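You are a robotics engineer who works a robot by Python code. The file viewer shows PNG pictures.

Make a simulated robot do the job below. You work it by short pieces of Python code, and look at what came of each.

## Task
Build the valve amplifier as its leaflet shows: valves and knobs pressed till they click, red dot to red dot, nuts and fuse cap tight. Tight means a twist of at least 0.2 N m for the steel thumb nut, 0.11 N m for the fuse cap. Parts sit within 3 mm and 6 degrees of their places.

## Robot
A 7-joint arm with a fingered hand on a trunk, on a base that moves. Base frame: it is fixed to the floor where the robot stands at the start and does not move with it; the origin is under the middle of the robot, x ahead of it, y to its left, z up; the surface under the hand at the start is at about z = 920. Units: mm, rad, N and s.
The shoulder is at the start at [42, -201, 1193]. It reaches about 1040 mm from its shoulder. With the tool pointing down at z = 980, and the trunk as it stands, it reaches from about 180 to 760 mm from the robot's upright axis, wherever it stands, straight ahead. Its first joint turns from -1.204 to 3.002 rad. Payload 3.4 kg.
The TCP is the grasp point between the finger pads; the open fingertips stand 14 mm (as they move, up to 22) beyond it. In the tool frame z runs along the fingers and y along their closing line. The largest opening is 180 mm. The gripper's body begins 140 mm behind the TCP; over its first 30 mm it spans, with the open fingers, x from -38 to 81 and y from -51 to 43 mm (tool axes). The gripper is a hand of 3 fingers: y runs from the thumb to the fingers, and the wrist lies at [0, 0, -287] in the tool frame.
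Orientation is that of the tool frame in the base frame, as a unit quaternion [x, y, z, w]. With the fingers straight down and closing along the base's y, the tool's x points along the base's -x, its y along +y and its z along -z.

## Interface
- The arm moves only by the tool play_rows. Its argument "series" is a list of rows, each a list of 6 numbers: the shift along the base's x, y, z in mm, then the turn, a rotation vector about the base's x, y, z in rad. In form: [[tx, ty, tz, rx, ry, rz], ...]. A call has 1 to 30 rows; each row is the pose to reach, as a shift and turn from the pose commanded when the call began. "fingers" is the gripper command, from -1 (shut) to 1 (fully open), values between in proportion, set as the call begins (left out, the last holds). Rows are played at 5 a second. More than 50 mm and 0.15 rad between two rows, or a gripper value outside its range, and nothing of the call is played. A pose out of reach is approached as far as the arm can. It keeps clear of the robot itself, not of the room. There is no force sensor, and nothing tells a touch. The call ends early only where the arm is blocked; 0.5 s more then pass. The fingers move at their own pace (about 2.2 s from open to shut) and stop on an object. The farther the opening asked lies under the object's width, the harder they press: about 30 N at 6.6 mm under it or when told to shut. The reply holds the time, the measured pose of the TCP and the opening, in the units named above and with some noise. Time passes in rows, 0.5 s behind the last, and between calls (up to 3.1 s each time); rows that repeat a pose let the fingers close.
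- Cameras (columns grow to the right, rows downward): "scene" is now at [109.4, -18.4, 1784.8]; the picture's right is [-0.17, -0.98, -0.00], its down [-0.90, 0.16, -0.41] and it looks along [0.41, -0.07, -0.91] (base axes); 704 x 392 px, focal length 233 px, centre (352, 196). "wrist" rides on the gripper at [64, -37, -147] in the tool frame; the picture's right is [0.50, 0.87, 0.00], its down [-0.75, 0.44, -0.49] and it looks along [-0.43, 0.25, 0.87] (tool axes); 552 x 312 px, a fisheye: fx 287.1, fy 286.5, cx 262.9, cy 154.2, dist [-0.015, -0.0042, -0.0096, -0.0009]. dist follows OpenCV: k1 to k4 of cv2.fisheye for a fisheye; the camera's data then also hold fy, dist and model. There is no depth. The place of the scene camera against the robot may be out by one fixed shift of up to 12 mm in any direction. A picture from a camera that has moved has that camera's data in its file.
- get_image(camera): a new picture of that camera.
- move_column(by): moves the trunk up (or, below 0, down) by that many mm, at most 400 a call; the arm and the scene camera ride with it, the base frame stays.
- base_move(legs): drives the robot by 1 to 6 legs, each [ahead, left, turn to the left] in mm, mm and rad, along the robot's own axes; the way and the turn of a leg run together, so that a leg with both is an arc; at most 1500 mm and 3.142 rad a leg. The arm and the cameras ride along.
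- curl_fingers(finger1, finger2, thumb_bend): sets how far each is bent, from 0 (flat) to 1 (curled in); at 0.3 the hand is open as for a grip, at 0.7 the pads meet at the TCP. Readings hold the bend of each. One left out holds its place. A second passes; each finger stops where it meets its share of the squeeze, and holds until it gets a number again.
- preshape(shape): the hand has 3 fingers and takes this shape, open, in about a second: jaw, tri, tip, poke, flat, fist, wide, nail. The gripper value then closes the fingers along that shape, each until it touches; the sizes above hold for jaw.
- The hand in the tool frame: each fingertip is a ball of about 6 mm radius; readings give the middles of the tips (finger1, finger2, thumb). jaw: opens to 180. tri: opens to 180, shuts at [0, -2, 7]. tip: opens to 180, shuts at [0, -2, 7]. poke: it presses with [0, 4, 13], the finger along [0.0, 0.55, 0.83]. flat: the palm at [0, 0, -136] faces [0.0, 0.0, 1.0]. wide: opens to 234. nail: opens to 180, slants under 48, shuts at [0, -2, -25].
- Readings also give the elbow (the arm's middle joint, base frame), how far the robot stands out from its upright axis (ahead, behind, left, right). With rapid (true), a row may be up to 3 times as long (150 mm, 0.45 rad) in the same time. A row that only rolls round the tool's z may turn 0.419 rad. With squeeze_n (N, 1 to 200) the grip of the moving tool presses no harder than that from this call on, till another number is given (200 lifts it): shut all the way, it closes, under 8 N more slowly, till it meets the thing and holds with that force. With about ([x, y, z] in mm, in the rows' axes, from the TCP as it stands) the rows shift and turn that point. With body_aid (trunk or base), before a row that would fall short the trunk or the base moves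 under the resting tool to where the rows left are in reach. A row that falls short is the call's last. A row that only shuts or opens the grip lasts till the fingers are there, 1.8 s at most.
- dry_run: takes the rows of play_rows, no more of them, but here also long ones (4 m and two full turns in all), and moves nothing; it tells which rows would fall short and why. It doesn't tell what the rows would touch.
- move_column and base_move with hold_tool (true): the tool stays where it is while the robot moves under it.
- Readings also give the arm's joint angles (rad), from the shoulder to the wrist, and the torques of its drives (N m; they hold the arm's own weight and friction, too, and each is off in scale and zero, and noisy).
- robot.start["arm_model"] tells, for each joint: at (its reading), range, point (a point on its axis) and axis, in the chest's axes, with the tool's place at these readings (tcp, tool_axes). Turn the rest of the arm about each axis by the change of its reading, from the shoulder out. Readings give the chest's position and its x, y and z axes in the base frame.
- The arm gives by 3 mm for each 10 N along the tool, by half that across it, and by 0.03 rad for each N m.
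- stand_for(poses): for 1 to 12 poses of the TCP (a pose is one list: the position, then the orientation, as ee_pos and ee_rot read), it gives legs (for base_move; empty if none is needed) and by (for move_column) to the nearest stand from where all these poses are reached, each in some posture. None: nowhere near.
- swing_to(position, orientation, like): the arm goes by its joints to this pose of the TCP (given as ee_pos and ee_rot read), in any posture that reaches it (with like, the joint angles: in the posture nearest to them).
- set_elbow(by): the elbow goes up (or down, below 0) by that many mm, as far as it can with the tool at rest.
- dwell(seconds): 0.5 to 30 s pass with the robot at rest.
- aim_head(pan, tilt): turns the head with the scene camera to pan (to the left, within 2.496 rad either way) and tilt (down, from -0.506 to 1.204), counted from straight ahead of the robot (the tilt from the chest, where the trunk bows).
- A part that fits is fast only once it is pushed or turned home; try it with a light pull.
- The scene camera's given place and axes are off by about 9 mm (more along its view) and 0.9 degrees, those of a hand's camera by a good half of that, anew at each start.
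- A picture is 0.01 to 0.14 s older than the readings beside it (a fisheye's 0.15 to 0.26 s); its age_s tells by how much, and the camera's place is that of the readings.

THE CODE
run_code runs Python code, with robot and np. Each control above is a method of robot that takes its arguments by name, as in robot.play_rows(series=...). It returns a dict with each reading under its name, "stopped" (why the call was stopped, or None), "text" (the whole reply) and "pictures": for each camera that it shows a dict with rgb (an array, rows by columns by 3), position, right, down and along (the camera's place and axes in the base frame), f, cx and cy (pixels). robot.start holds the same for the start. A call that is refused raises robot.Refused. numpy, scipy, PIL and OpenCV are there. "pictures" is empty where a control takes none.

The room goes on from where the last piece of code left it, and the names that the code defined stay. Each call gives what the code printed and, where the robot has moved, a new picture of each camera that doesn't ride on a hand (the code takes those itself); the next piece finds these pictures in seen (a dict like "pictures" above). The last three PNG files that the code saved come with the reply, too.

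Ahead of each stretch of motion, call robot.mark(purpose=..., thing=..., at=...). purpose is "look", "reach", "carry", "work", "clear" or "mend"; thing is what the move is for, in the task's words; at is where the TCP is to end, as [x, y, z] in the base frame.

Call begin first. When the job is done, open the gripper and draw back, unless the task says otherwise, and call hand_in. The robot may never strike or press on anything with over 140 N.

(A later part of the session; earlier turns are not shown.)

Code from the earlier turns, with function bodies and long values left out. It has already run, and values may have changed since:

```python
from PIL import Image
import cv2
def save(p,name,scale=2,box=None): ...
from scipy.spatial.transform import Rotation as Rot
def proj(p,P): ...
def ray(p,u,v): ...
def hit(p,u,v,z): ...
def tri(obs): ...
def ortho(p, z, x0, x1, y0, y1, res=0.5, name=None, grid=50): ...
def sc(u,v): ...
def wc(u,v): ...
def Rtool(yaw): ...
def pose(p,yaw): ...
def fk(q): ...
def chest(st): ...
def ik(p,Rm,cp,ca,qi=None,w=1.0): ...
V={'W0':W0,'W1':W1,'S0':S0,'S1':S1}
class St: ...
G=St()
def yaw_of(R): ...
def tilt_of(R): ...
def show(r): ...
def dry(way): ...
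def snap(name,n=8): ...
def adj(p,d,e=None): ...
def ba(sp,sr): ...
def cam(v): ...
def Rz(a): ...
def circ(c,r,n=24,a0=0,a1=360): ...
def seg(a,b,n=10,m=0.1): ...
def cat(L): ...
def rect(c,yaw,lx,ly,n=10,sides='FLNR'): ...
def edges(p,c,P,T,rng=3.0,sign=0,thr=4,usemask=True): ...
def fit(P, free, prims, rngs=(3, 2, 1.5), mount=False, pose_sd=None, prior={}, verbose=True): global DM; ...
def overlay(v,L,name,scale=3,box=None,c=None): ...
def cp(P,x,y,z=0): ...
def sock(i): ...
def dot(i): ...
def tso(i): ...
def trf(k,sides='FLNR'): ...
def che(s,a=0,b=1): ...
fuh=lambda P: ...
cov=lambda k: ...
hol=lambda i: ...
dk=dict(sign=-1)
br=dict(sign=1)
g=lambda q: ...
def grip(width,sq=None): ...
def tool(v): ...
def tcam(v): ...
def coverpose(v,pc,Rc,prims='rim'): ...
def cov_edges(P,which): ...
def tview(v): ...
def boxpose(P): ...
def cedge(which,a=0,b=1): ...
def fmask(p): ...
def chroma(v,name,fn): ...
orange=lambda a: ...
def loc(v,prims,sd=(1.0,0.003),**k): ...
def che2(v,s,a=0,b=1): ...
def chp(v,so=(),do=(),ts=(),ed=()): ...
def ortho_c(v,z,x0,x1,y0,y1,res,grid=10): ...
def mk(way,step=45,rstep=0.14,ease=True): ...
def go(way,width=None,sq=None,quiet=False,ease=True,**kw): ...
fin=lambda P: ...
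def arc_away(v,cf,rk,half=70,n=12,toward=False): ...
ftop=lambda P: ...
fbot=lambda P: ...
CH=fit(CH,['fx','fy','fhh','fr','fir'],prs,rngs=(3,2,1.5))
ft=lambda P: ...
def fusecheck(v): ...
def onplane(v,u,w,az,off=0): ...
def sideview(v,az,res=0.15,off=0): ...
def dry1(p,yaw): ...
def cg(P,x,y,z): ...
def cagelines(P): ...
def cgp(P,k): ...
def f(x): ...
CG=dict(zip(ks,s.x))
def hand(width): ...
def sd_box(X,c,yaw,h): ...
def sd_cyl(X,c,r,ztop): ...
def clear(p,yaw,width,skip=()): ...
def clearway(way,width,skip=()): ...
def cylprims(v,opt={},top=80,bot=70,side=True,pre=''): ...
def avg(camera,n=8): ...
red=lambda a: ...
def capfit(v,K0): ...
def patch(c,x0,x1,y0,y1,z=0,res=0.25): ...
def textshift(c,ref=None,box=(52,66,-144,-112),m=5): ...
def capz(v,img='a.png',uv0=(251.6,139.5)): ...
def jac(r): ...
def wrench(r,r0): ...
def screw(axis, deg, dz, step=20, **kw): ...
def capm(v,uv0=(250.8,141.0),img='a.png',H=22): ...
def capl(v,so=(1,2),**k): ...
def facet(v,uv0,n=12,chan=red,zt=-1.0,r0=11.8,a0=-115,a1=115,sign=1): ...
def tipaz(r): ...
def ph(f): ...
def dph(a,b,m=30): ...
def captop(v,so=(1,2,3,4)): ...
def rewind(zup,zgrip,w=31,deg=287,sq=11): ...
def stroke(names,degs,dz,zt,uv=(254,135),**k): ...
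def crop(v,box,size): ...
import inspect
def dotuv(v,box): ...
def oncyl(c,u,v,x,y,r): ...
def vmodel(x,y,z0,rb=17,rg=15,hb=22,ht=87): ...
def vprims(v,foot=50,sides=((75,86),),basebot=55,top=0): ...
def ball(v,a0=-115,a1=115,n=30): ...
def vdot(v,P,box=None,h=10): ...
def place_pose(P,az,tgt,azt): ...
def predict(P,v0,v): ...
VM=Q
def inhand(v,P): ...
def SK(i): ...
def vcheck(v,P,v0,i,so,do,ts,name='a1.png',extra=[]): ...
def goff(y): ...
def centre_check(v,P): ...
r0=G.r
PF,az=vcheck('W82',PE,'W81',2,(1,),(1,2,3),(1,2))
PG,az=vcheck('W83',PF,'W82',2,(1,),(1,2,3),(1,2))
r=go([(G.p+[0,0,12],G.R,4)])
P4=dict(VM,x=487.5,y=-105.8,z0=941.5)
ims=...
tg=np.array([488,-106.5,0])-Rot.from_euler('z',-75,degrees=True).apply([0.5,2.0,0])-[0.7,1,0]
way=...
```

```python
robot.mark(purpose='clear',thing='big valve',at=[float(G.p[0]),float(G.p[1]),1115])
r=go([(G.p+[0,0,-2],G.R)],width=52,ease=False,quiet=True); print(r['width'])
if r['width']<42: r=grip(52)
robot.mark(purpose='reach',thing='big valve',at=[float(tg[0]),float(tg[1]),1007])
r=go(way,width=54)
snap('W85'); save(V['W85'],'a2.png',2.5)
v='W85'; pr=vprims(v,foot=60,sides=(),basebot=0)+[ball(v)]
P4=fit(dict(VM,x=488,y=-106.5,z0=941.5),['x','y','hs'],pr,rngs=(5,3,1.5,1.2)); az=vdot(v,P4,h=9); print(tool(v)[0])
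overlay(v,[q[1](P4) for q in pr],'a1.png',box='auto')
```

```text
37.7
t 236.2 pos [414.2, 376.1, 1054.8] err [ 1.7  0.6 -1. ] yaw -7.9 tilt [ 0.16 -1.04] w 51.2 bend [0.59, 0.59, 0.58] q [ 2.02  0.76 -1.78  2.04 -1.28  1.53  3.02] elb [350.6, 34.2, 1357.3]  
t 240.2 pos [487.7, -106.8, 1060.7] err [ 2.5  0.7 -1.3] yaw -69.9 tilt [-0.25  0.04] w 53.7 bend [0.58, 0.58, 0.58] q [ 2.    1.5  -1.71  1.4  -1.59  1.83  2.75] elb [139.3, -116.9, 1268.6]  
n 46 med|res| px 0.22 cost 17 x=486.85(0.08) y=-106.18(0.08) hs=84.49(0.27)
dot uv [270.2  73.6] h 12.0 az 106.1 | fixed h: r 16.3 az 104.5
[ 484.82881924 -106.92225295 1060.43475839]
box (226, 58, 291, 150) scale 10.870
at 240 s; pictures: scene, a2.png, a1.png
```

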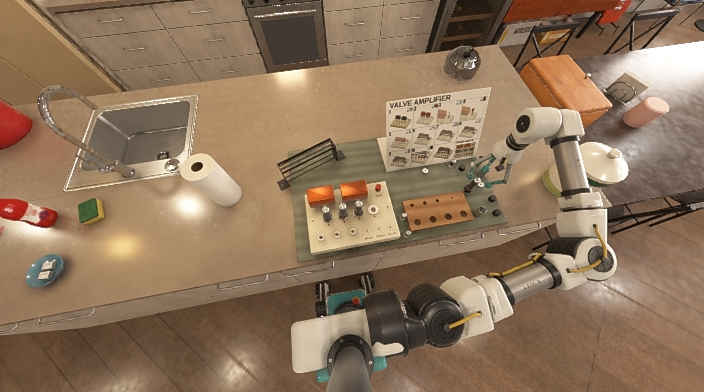

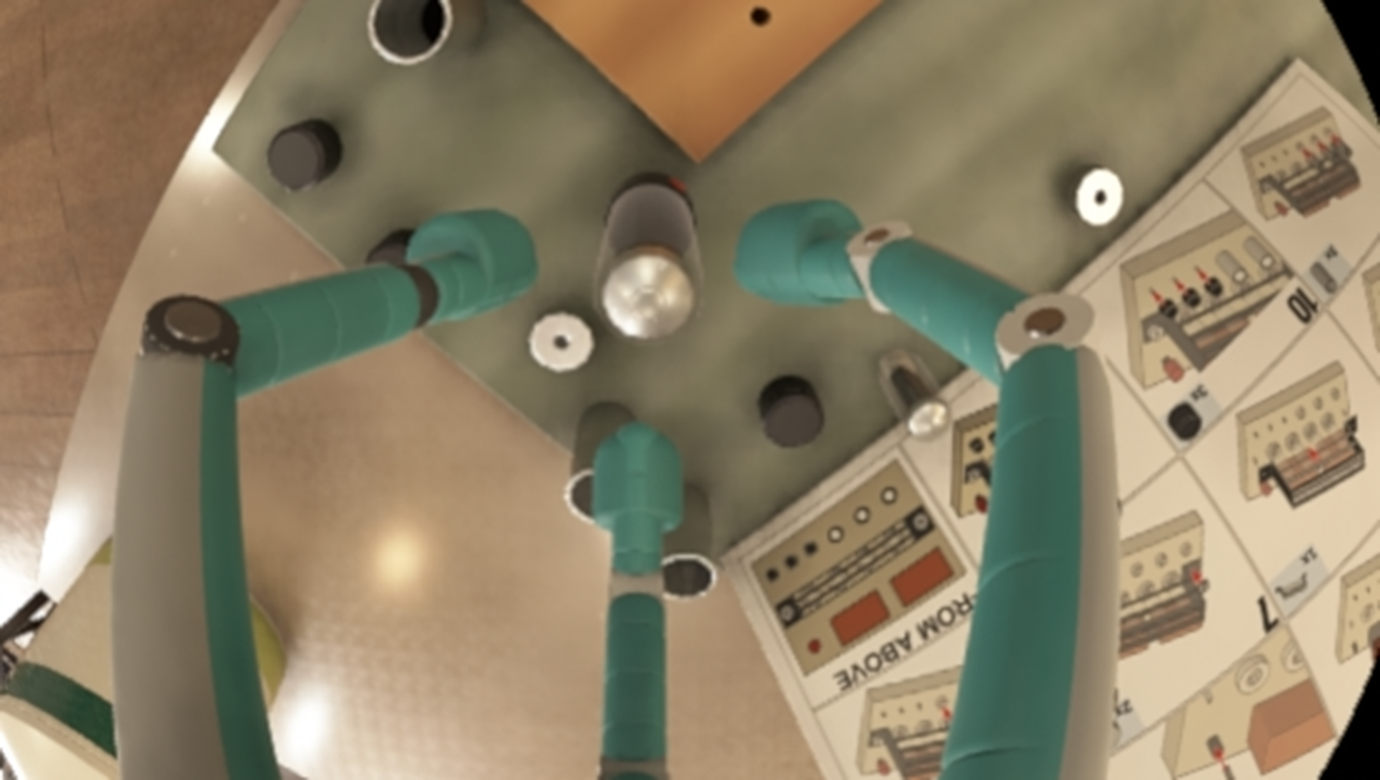

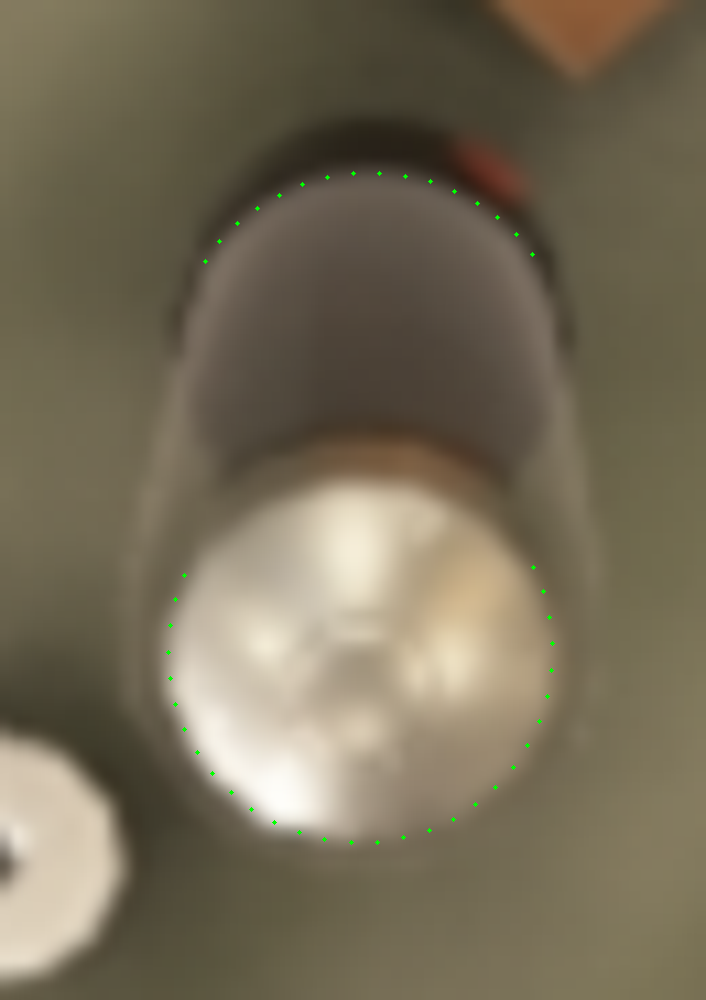

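```python
r=go([((G.p[0]+0.7,G.p[1]+0.3,1007.5),-70,22)],width=46)
r=grip(15,23); print(r['fingertips'])
PB,az=inhand('W86',dict(VM,x=P4['x'],y=P4['y'],z0=941.5))
```

```text
t 241.4 pos [486.6, -106.1, 1006.9] err [ 0.7  1.1 -0.6] yaw -69.9 tilt [-0.25  0.04] w 46.7 bend [0.6, 0.6, 0.6] q [ 1.91  1.52 -1.75  1.42 -1.58  1.7   2.76] elb [130.7, -118.2, 1256.5]  
t 242.4 pos [486.7, -106.2, 1006.9] err [ 0.8  1.  -0.6] yaw -69.9 tilt [-0.25  0.04] w 28.2 bend [0.65, 0.65, 0.64] q [ 1.91  1.52 -1.75  1.42 -1.58  1.7   2.76] elb [130.7, -118.2, 1256.5]  
[[15.8, 10.2, 6.9], [-16.5, 8.9, 7.4], [-1.0, -16.7, 4.4]]
n 59 med|res| px 0.17 cost 34 x=484.27(0.09) y=-108.19(0.11) tx=1.02(0.16) ty=0.39(0.18)
dot uv [269.8  88.3] h 10.9 az 102.0 | fixed h: r 16.3 az 100.3
at 242 s; pictures: scene, a1.png
```

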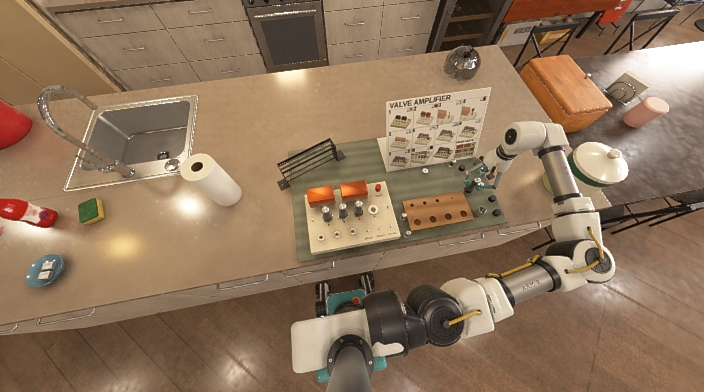

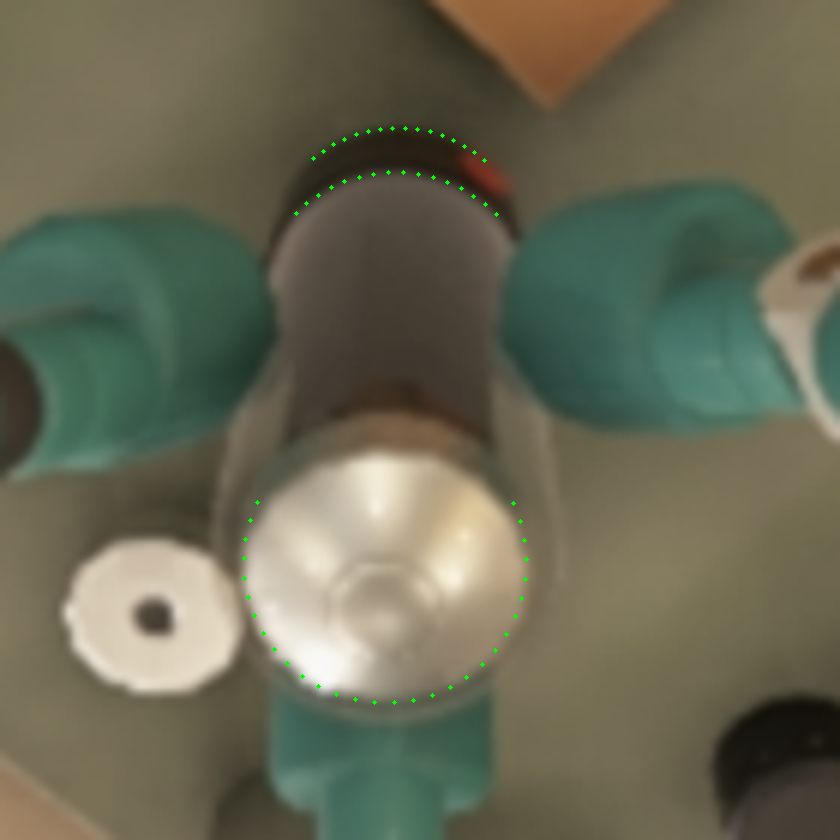

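```python
p,R=place_pose(PB,101.5,SK(1)+[0,0,21],185); p=p-[1.5,1.5,0.4]; print(p,yaw_of(R),tilt_of(R))
robot.mark(purpose='carry',thing='big valve',at=[float(v) for v in p-[0,0,21]])
r=go([(G.p+[0,0,12],G.R,12),(G.p+[-2,8,55],G.R,48),((468,-20,1100),-50),((p[0]+6,p[1]-50,1104),R),((p[0],p[1],1092),R,30),(p,R,12)]); r0=r
PC,az=vcheck('W87',PB,'W86',1,(),(1,2,3),(1,),extra=[(arc_away('W86',lambda P:cp(P,0,-90,P['sh']),'sr',1,1),br)][:0])
```

```text
[ 416.80812436  317.0212897  1076.9844888 ] 13.500059017575722 [-0.16  0.6 ]
t 246.3 pos [418.2, 317.3, 1077.8] err [1.4 0.3 0.8] yaw 13.2 tilt [-0.17  0.44] w 29.5 bend [0.65, 0.65, 0.63] q [ 1.94  0.95 -1.65  2.05 -1.3   1.65  2.52] elb [310.6, -19.3, 1327.6]  
pred [-1.36  0.31 25.67 -0.1  -0.35]
fit  [-0.51 -0.47 25.67 -0.7   2.02]
dot uv [268.2  88.2] h 10.5 az 186.2 | fixed h: r 16.5 az 185.2
at 246 s; pictures: scene, a1.png
```

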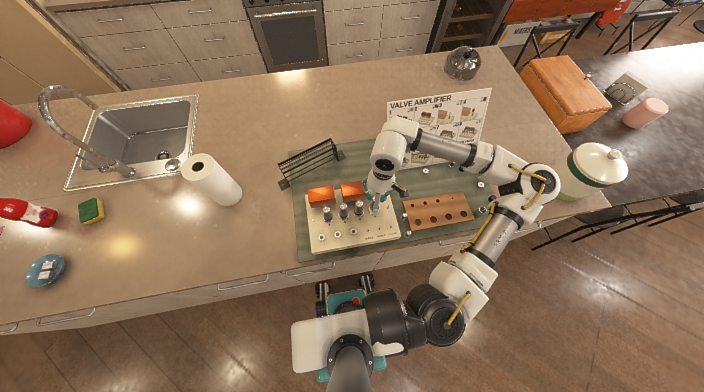

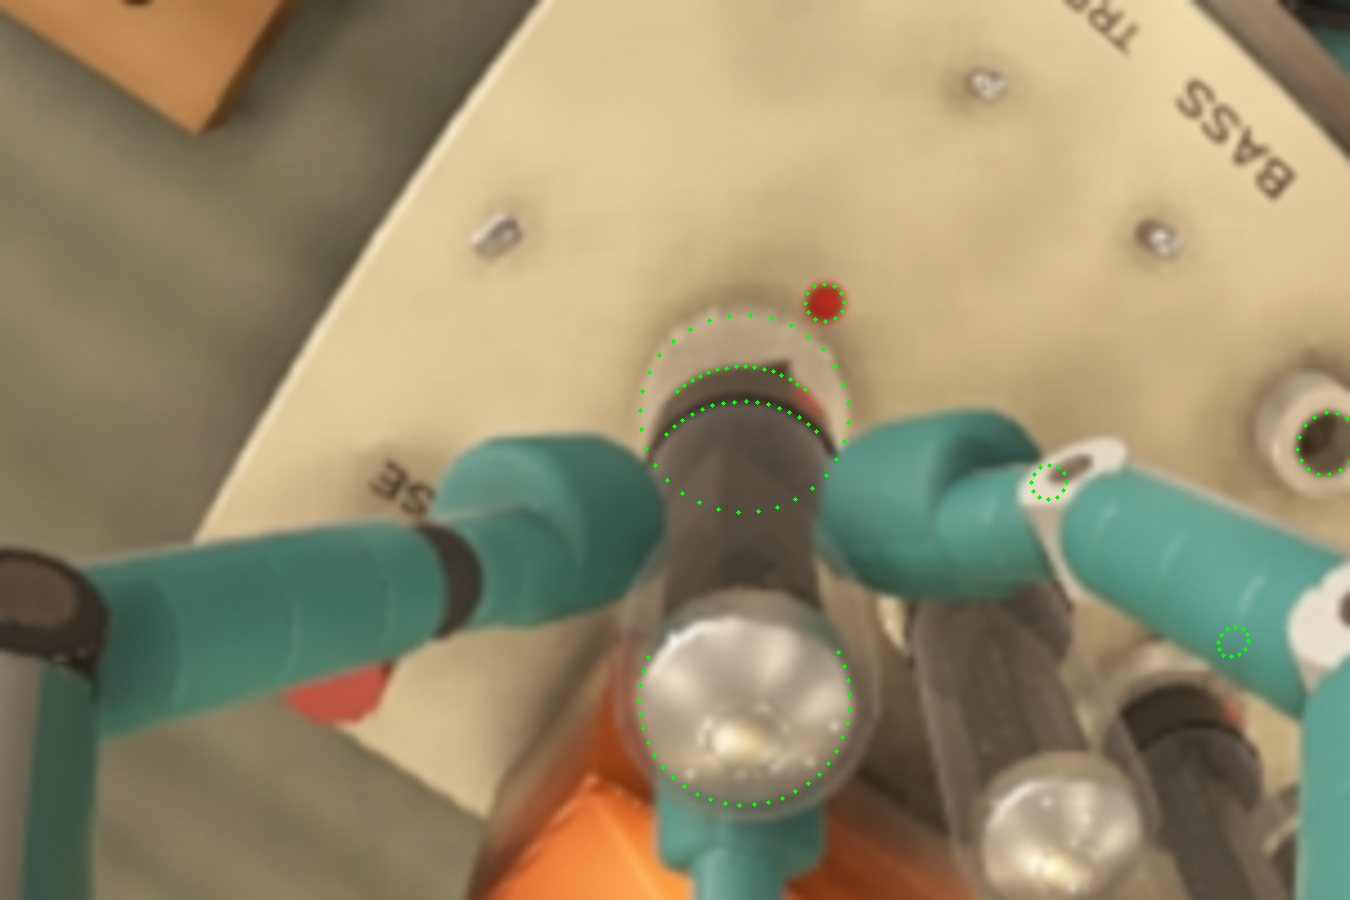

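```python
def vcheck1(v,P,v0,new=True):
    if new: snap(v)
    V[v].pop('E',None)
    def rim(P):
        c=cp(P,0,-90,P['sh']); d=V[v]['position']-c; a=np.degrees(np.arctan2(d[1],d[0])); return cat([circ(c,P['sr'],8,a-85,a-35),circ(c,P['sr'],8,a+45,a+85)])
    loc(v,[(dot(1),dk),(rim,br)],sd=(0.7,0.002),rngs=(3,2,1.5),verbose=True)
    Q=predict(P,v0,v); S=SK(1); print('pred',np.round([Q['x']-S[0],Q['y']-S[1],Q['z0']-S[2],Q['tx'],Q['ty']],2))
    pr=vprims(v,sides=(),basebot=45)+[ball(v)]
    Q=fit(Q,['x','y','tx','ty'],pr,rngs=(3,2,1.5,1.2),verbose=False); print('fit ',np.round([Q['x']-S[0],Q['y']-S[1],Q['z0']-S[2],Q['tx'],Q['ty']],2)); az=vdot(v,Q,h=9)
    overlay(v,[q[1](Q) for q in pr]+[sock(1)(CH),dot(1)(CH),tso(1)(CH)],'a1.png',5,(180,40,400,200)); return Q,az
PC,az=vcheck1('W87',PB,'W86',False)
```

```text
n 28 med|res| px 0.23 cost 12 
W87 [ 0.4787  0.6122  0.4266  0.0008 -0.001   0.0006]
pred [-1.09  0.76 23.89 -0.14 -0.34]
fit  [-0.23 -0.02 23.89 -0.74  2.03]
dot uv [268.2  88.2] h 10.5 az 186.2 | fixed h: r 16.5 az 185.2
at 246 s; pictures: a1.png
```

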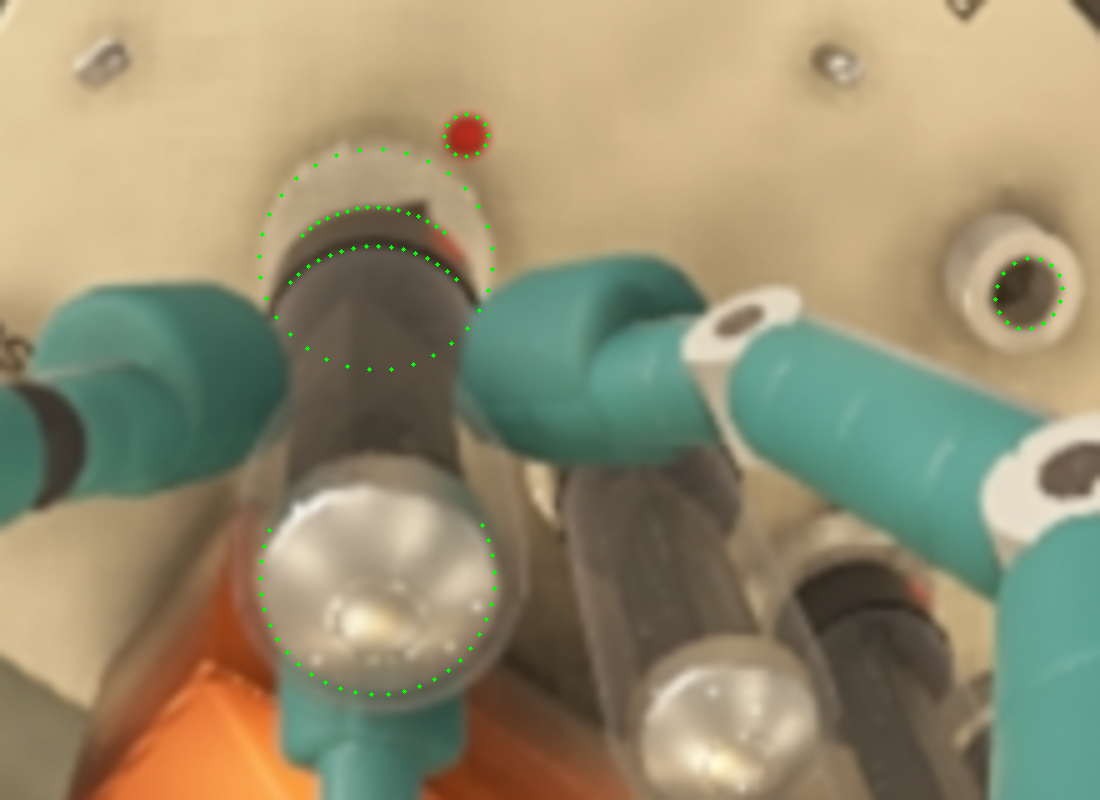

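```python
p,R=place_pose(PC,185.5,SK(1)+[-0.1,-0.3,17.5],185)
r=go([(p,R,6),(p-[0,0,10],R,3)]); print(wrench(r,r0),r['fingertips'])
PD,az=vcheck1('W88',PC,'W87')
```

```text
t 248.1 pos [417.9, 317.3, 1062.6] err [0.5 1.8 2. ] yaw 12.9 tilt [-0.41  1.57] w 29.2 bend [0.65, 0.65, 0.64] q [ 1.91  0.97 -1.65  2.06 -1.32  1.62  2.51] elb [310.6, -22.2, 1318.7]  
(array([0.8, 0.7, 6.3]), array([ 0.31, -0.7 , -0.11])) [[16.2, 9.7, 5.8], [-16.1, 9.6, 5.9], [-1.0, -16.7, 4.4]]
n 21 med|res| px 0.32 cost 22 
W88 [ 2.185   2.0532  0.0038  0.0008 -0.0009  0.0008]
pred [-1.04  0.96  8.15 -0.16 -0.02]
fit  [ 0.08  0.17  8.15 -1.95  1.41]
dot uv [268.  89.] h 8.9 az 181.0 | fixed h: r 16.8 az 181.2
at 248 s; pictures: scene, a1.png
```

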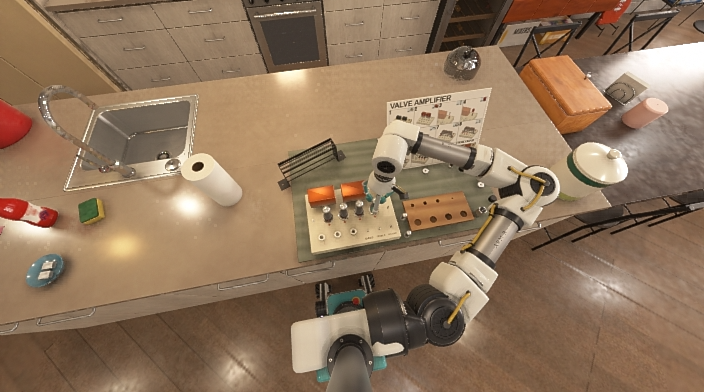

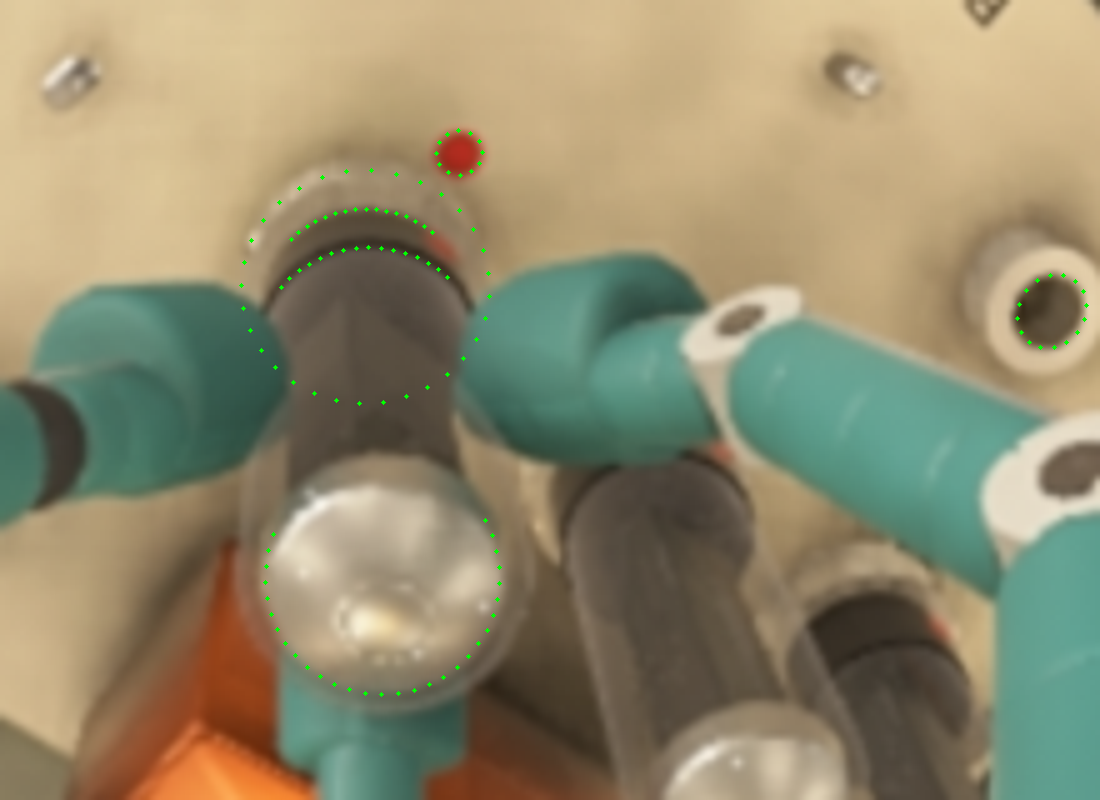

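```python
robot.mark(purpose='work',thing='big valve',at=[float(v) for v in G.p-[0,0,15]])
R=Rot.from_euler('z',1.2,degrees=True)*G.R
r=go([(G.p+[1.0,-0.7,-3],R,3),(G.p+[1.0,-0.7,-15],R,3)]); print(wrench(r,r0),r['fingertips'])
PE,az=vcheck1('W89',PD,'W88'); save(V['W89'],'a2.png',14,(225,60,295,110))
```

```text
t 249.7 pos [417.9, 317.9, 1054.1] err [-0.5  3.1  8.5] yaw 14.1 tilt [-0.1   1.72] w 31.8 bend [0.65, 0.65, 0.63] q [ 1.89  0.97 -1.66  2.06 -1.34  1.61  2.48] elb [309.1, -25.2, 1314.2]  
(array([ 3.6,  0.6, 20.4]), array([-0.07, -2.92, -0.08])) [[15.5, 9.0, 4.4], [-16.1, 7.8, 6.1], [0.2, -18.4, 4.7]]
n 23 med|res| px 0.47 cost 31 
W89 [ 1.3537  2.3164 -0.2579  0.0006 -0.0003  0.001 ]
pred [ 1.56  0.07 -0.85 -2.51  1.23]
fit  [ 0.48  0.39 -0.85  0.48  0.64]
dot uv [268.6  88.5] h 9.8 az 184.3 | fixed h: r 16.6 az 183.6
at 250 s; pictures: scene, a1.png, a2.png
```

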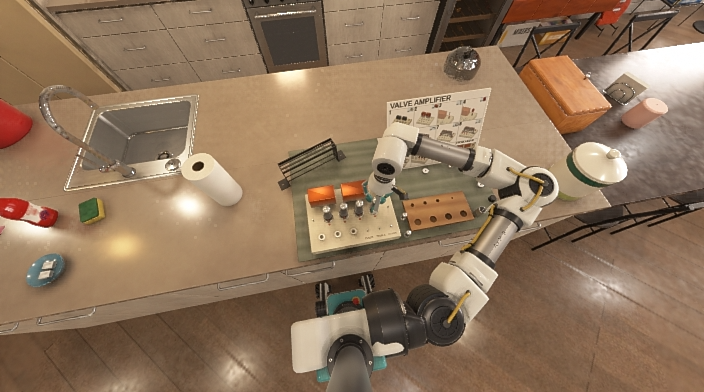

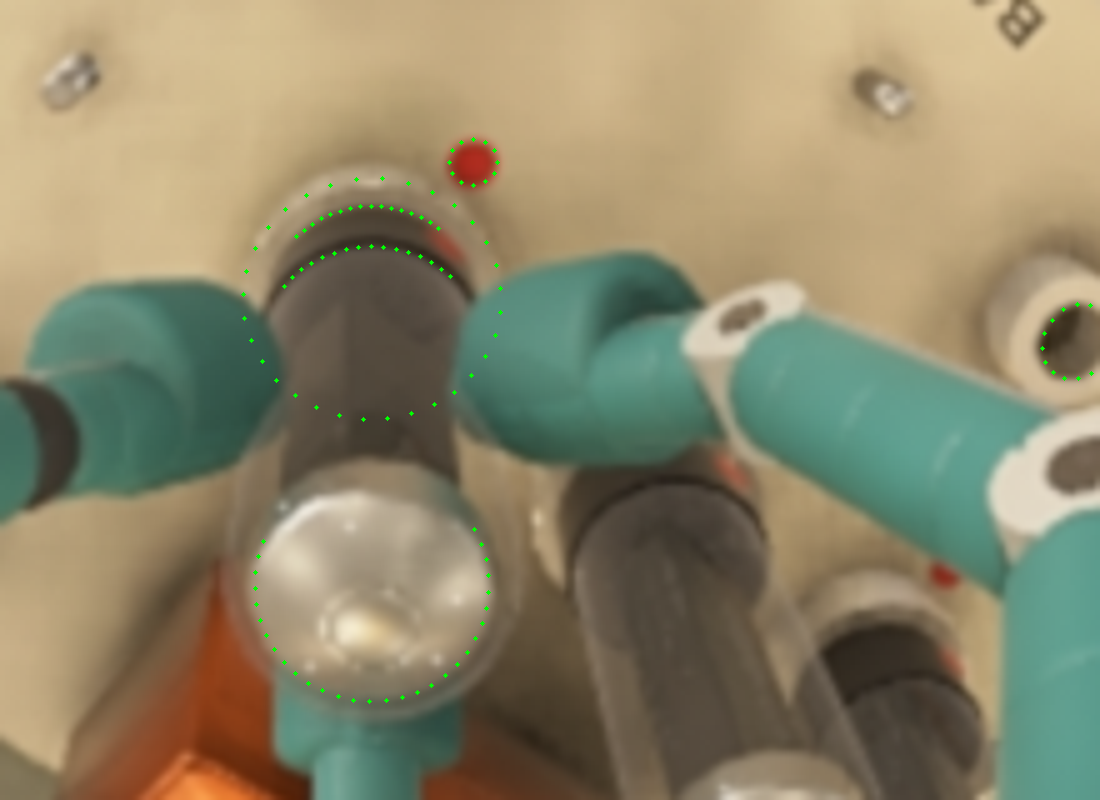

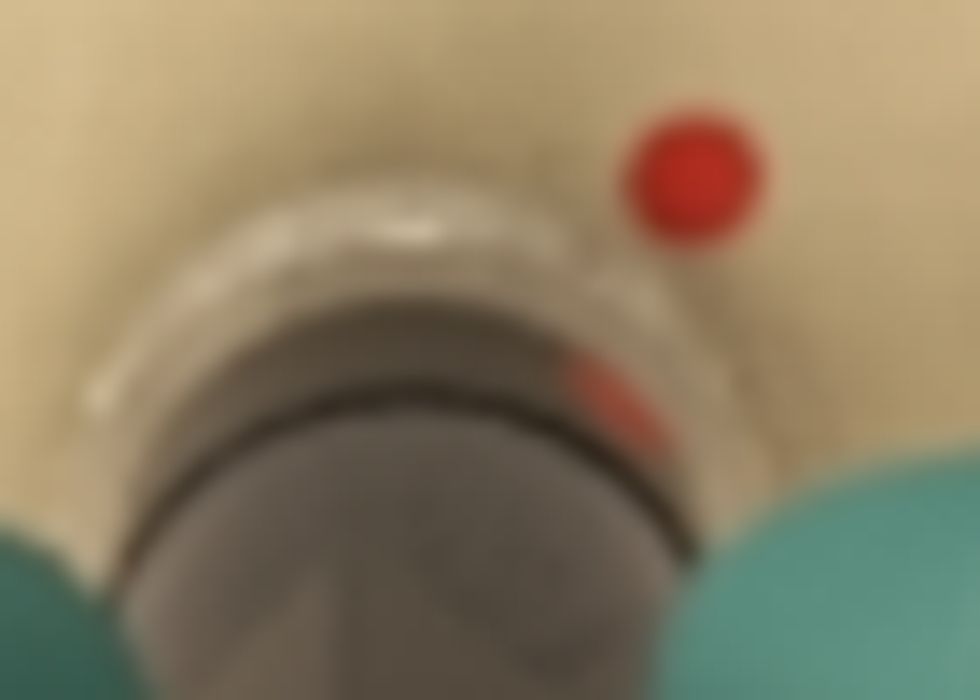

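```python
r=go([(G.p+[0,0,-2],G.R),(G.p+[0,0,-2],G.R)],ease=False); print(wrench(r,r0))
r=go([(G.p+[0,0,14],G.R,4)]); print(wrench(r,r0),r['fingertips'])
PF,az=vcheck1('W90',PE,'W89')
s=avg('scene'); save(s,'a2.png',7,(265,125,425,265))
```

```text
t 250.2 pos [418.1, 317.6, 1053.8] err [-0.3  2.8 10.2] yaw 14.2 tilt [-0.11  1.83] w 32.3 bend [0.65, 0.65, 0.63] q [ 1.89  0.97 -1.66  2.06 -1.34  1.61  2.48] elb [309.7, -27.2, 1313.3]  
(array([ 2.6,  0.8, 22.8]), array([-0.04, -2.05, -0.25]))
t 251.5 pos [418.5, 316.9, 1057.5] err [ 0.1  2.1 -0.1] yaw 14.4 tilt [-0.56  1.66] w 31.5 bend [0.65, 0.65, 0.63] q [ 1.9   0.97 -1.65  2.06 -1.33  1.62  2.49] elb [310.1, -24.6, 1315.8]  
(array([ 1.5,  1.1, -7.6]), array([ 0.79, -1.08, -0.14])) [[16.0, 9.0, 5.5], [-16.6, 8.3, 5.9], [0.4, -16.6, 4.7]]
n 25 med|res| px 0.44 cost 28 
W90 [-0.1408  2.3743 -0.3055  0.0005  0.0011  0.0016]
pred [0.43 0.18 0.07 1.36 0.57]
fit  [0.41 0.26 0.07 0.06 0.19]
dot uv [268.4  88.1] h 9.9 az 185.4 | fixed h: r 16.6 az 184.7
at 252 s; pictures: scene, a1.png, a2.png
```

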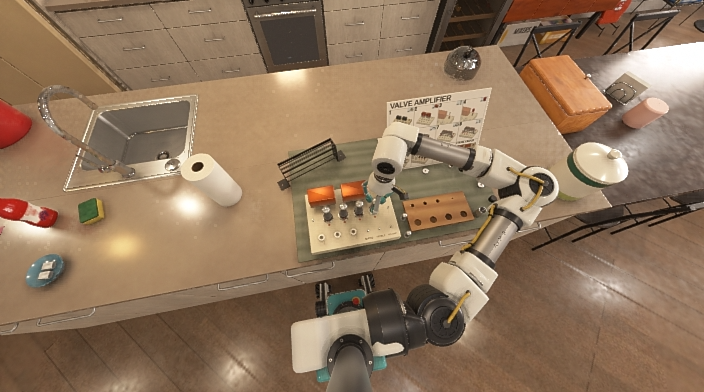

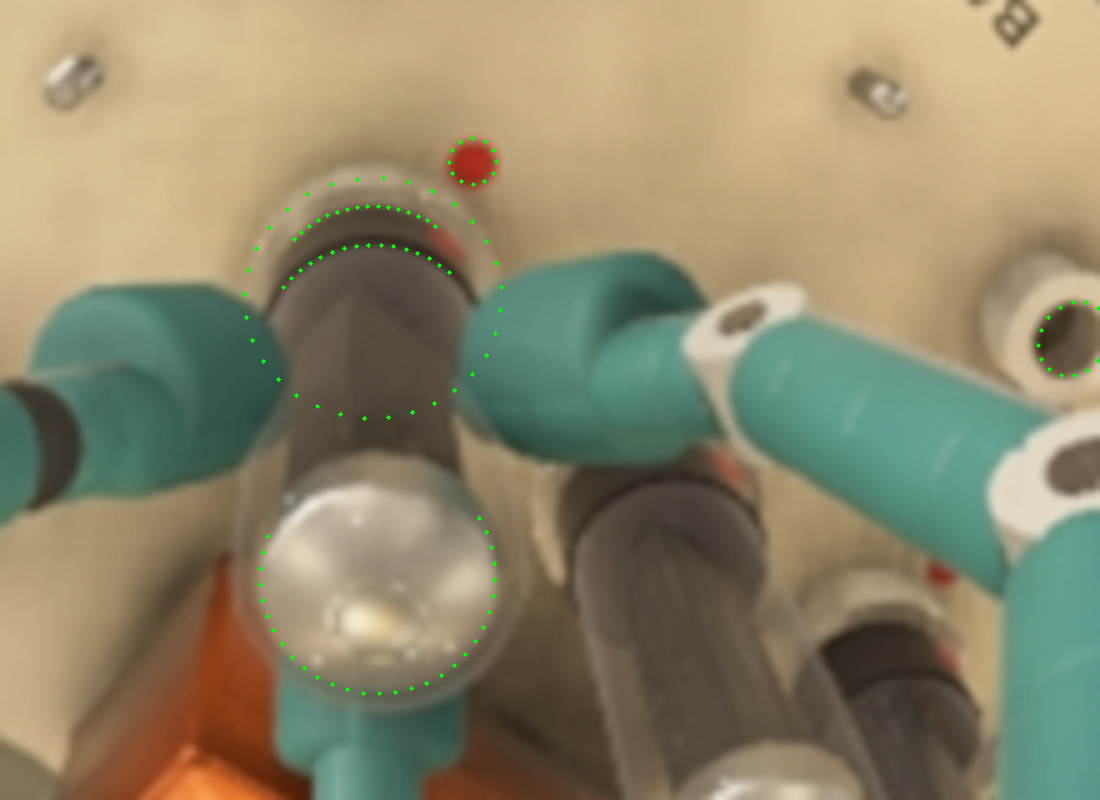

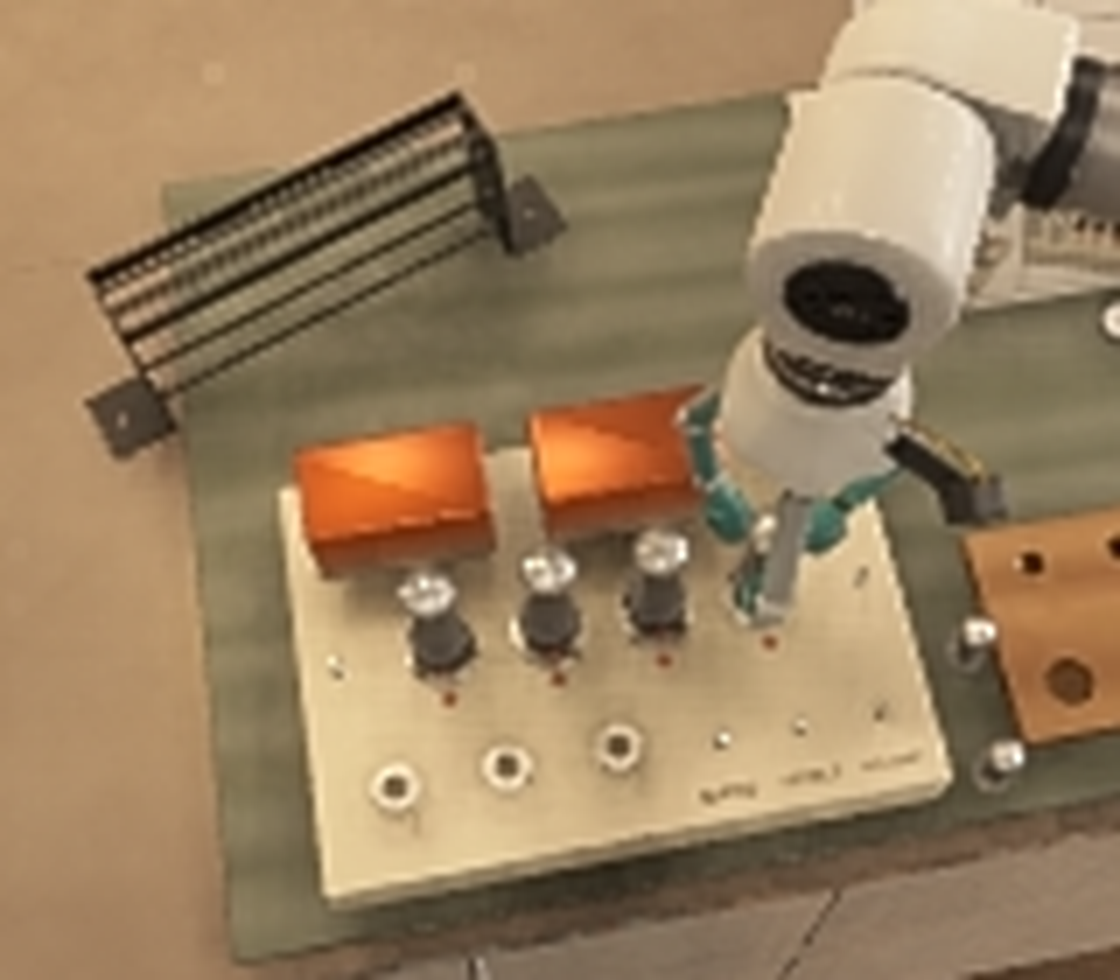

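```python
print(CG)
L=[]
for v in V:
    if not(v[0]=='W' and v[1:].isdigit()): continue
    c=cam(v); X=np.array([cg(CG,0,y,z) for y in (-119,0,119) for z in (930,1051)]) if len(inspect.signature(cg).parameters)==4 else None
    uv=proj(c,X); ok=(uv>3).all(1)&(uv[:,0]<548)&(uv[:,1]<309)&(((X-c['position'])@c['along'])>0)
    if ok.sum()>=3: L.append((v,int(ok.sum()),int(np.linalg.norm(X.mean(0)-c['position']))))
print(L)
```

```text
{'x': np.float64(659.3269096816844), 'y': np.float64(554.9423573517756), 'yaw': np.float64(26.39628284403395), 'z0': np.float64(932.8376813788008), 'zt': np.float64(1051.7481586301828), 'w': np.float64(49.636572018958), 'L': np.float64(118.98472635382277), 'hp': np.float64(144.66537954495888), 'fl': np.float64(160.95998843912474)}
[('W0', 6, 790), ('W1', 6, 461), ('W2', 5, 486), ('W3', 5, 554), ('W6', 4, 307), ('W7', 4, 319), ('W8', 4, 339), ('W9', 4, 277), ('W10', 4, 277), ('W11', 4, 264), ('W12', 5, 315), ('W13', 5, 299), ('W14', 5, 268), ('W15', 5, 265), ('W16', 5, 302), ('W17', 3, 650), ('W20', 6, 401), ('W21', 5, 396), ('W22', 3, 392), ('W23', 3, 368), ('W24', 3, 661), ('W28', 3, 663), ('W29', 3, 424), ('W30', 3, 422), ('W31', 3, 421), ('W32', 3, 417), ('W33', 3, 413), ('W34', 3, 414), ('W35', 5, 333), ('W36', 4, 251), ('W37', 3, 237), ('W38', 4, 247), ('W39', 4, 367), ('W40', 4, 355), ('W41', 4, 357), ('W42', 4, 356), ('W46', 4, 414), ('W47', 4, 400), ('W51', 3, 416), ('W52', 4, 401), ('W57', 4, 400), ('W58', 5, 433), ('W59', 5, 433), ('W62', 5, 410), ('W63', 4, 404), ('W64', 4, 403), ('W65', 4, 402), ('W66', 4, 400), ('W67', 4, 398), ('W68', 4, 399), ('W72', 4, 418), ('W73', 3, 414), ('W74', 3, 410), ('W75', 3, 409), ('W79', 3, 442), ('W80', 3, 437), ('W81', 3, 437), ('W82', 3, 432), ('W83', 3, 429), ('W84', 3, 429), ('W87', 3, 472),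 ('W88', 3, 466), ('W89', 3, 462), ('W90', 3, 462)]
at 252 s; pictures: none, as the robot has not moved
```

```python
def gam(v,g=0.6): return (255*(V[v]['rgb']/255.)**g).astype(np.uint8)
for k,v in enumerate(('W14','W36','W6')): save(gam(v),'a%d.png'%(k+1),2.6)
```

```text
at 252 s; pictures: a1.png, a2.png, a3.png
```

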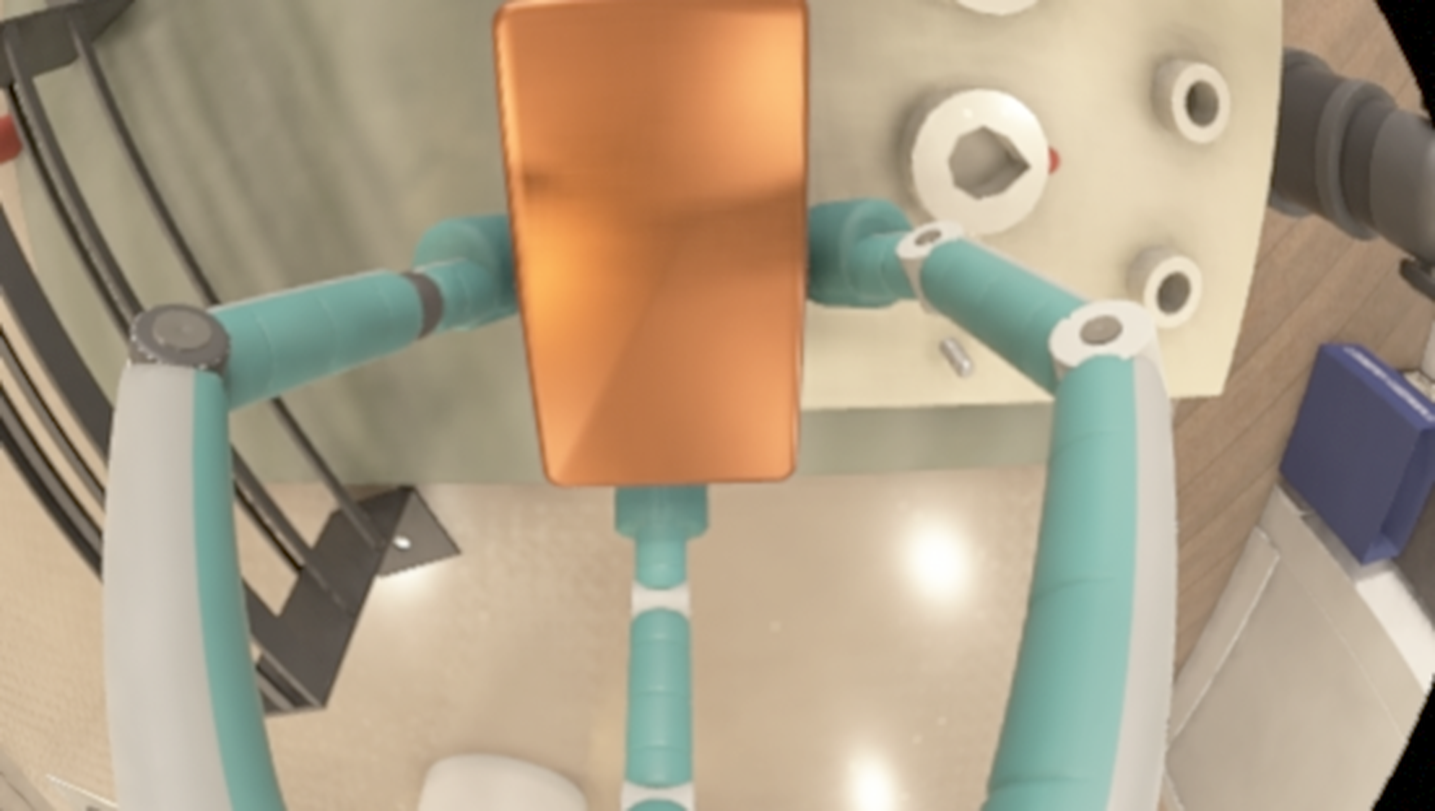

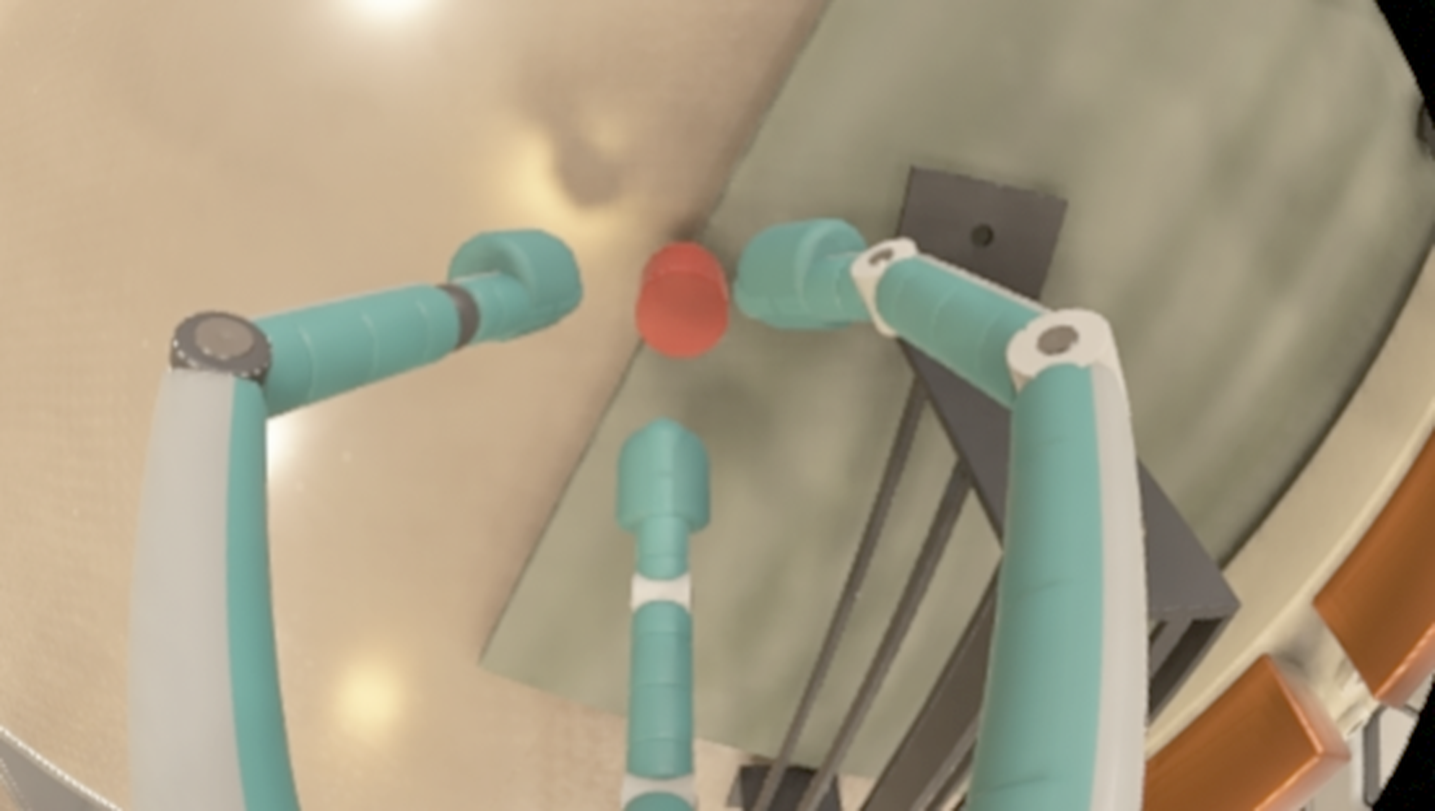

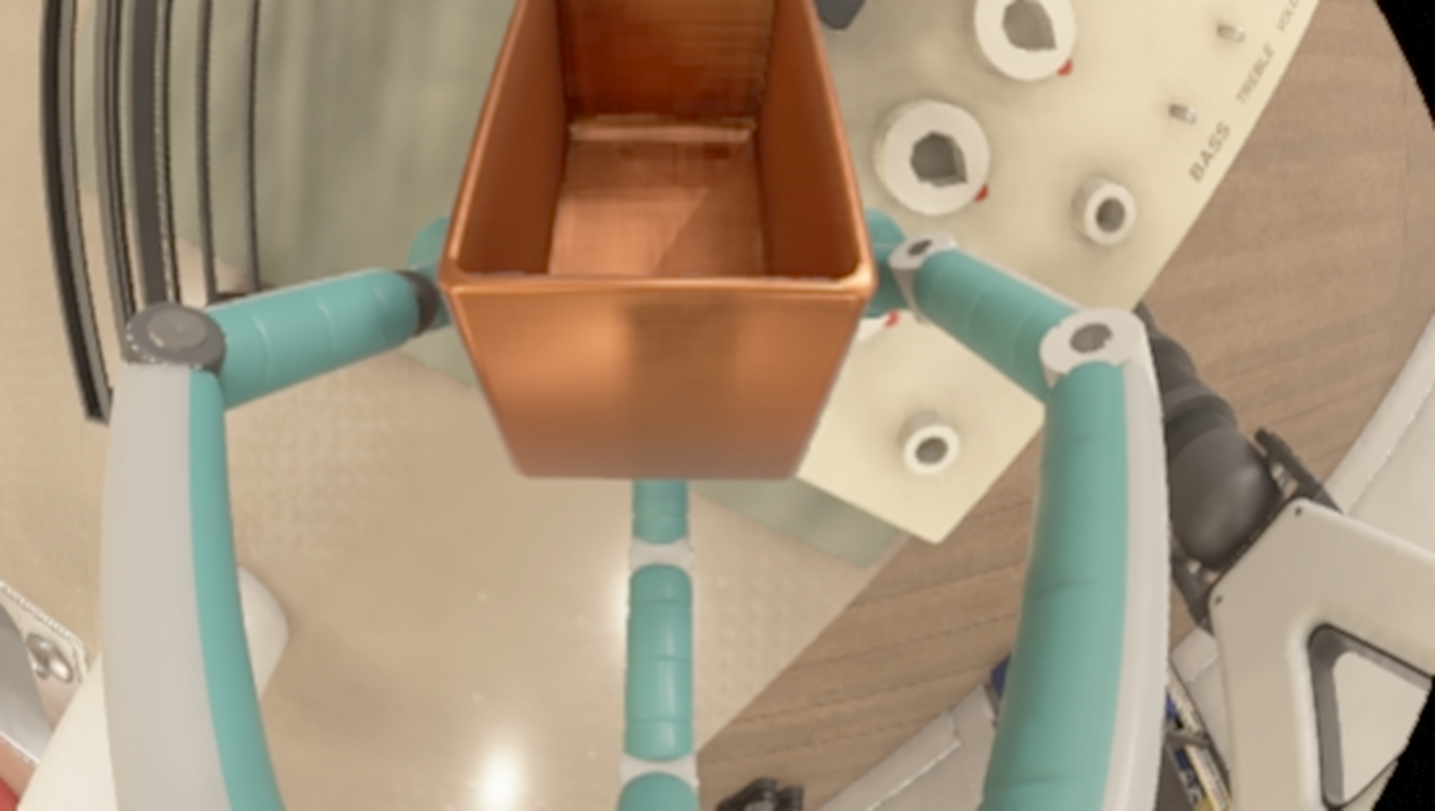

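```python
def plane(v,fn,a0,a1,b0,b1,res=0.4,g=0.55):
    c=cam(v); A,B=np.meshgrid(np.arange(a0,a1,res),np.arange(b1,b0,-res)); X=fn(A,B)
    uv=proj(c,X).astype(np.float32); im=np.ascontiguousarray(cv2.remap(gam(v,g),uv[...,0],uv[...,1],cv2.INTER_CUBIC))
    for b in np.arange(np.ceil(b0/10)*10,b1,10):
        r=int((b1-b)/res); cv2.putText(im,str(int(b)),(2,r+4),0,0.4,(0,255,255),1)
        for a in np.arange(np.ceil(a0/20)*20,a1,20): cv2.drawMarker(im,(int((a-a0)/res),r),(0,255,255),0,4,1)
    for a in np.arange(np.ceil(a0/20)*20,a1,20): cv2.putText(im,str(int(a)),(int((a-a0)/res)-8,10),0,0.35,(0,255,255),1)
    return im
cgm=lambda x,y,z:np.stack([x+0*y+0*z,y+0*x+0*z,z+0*x+0*y],-1)@Rz(CG['yaw']).T+[CG['x'],CG['y'],0]
a=plane('W14',lambda A,B:cgm(-24.8,A,B),-170,170,920,1070,0.45); b=plane('W59',lambda A,B:cgm(-24.8,A,B),-170,170,920,1070,0.45)
c=plane('W36',lambda A,B:cgm(24.8,A,B),-170,170,920,1070,0.45); d=plane('W62',lambda A,B:cgm(-24.8,A,B),-170,170,920,1070,0.45)
Image.fromarray(np.vstack([np.hstack([a,b]),np.hstack([c,d])])).save('a1.png')
a=plane('W6',lambda A,B:cgm(B,A,1051.7),-170,170,-50,50,0.3); b=plane('W1',lambda A,B:cgm(B,A,1051.7),-170,170,-50,50,0.3)
Image.fromarray(np.vstack([a,b])).save('a2.png')
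```

```text
at 252 s; pictures: a1.png, a2.png
```

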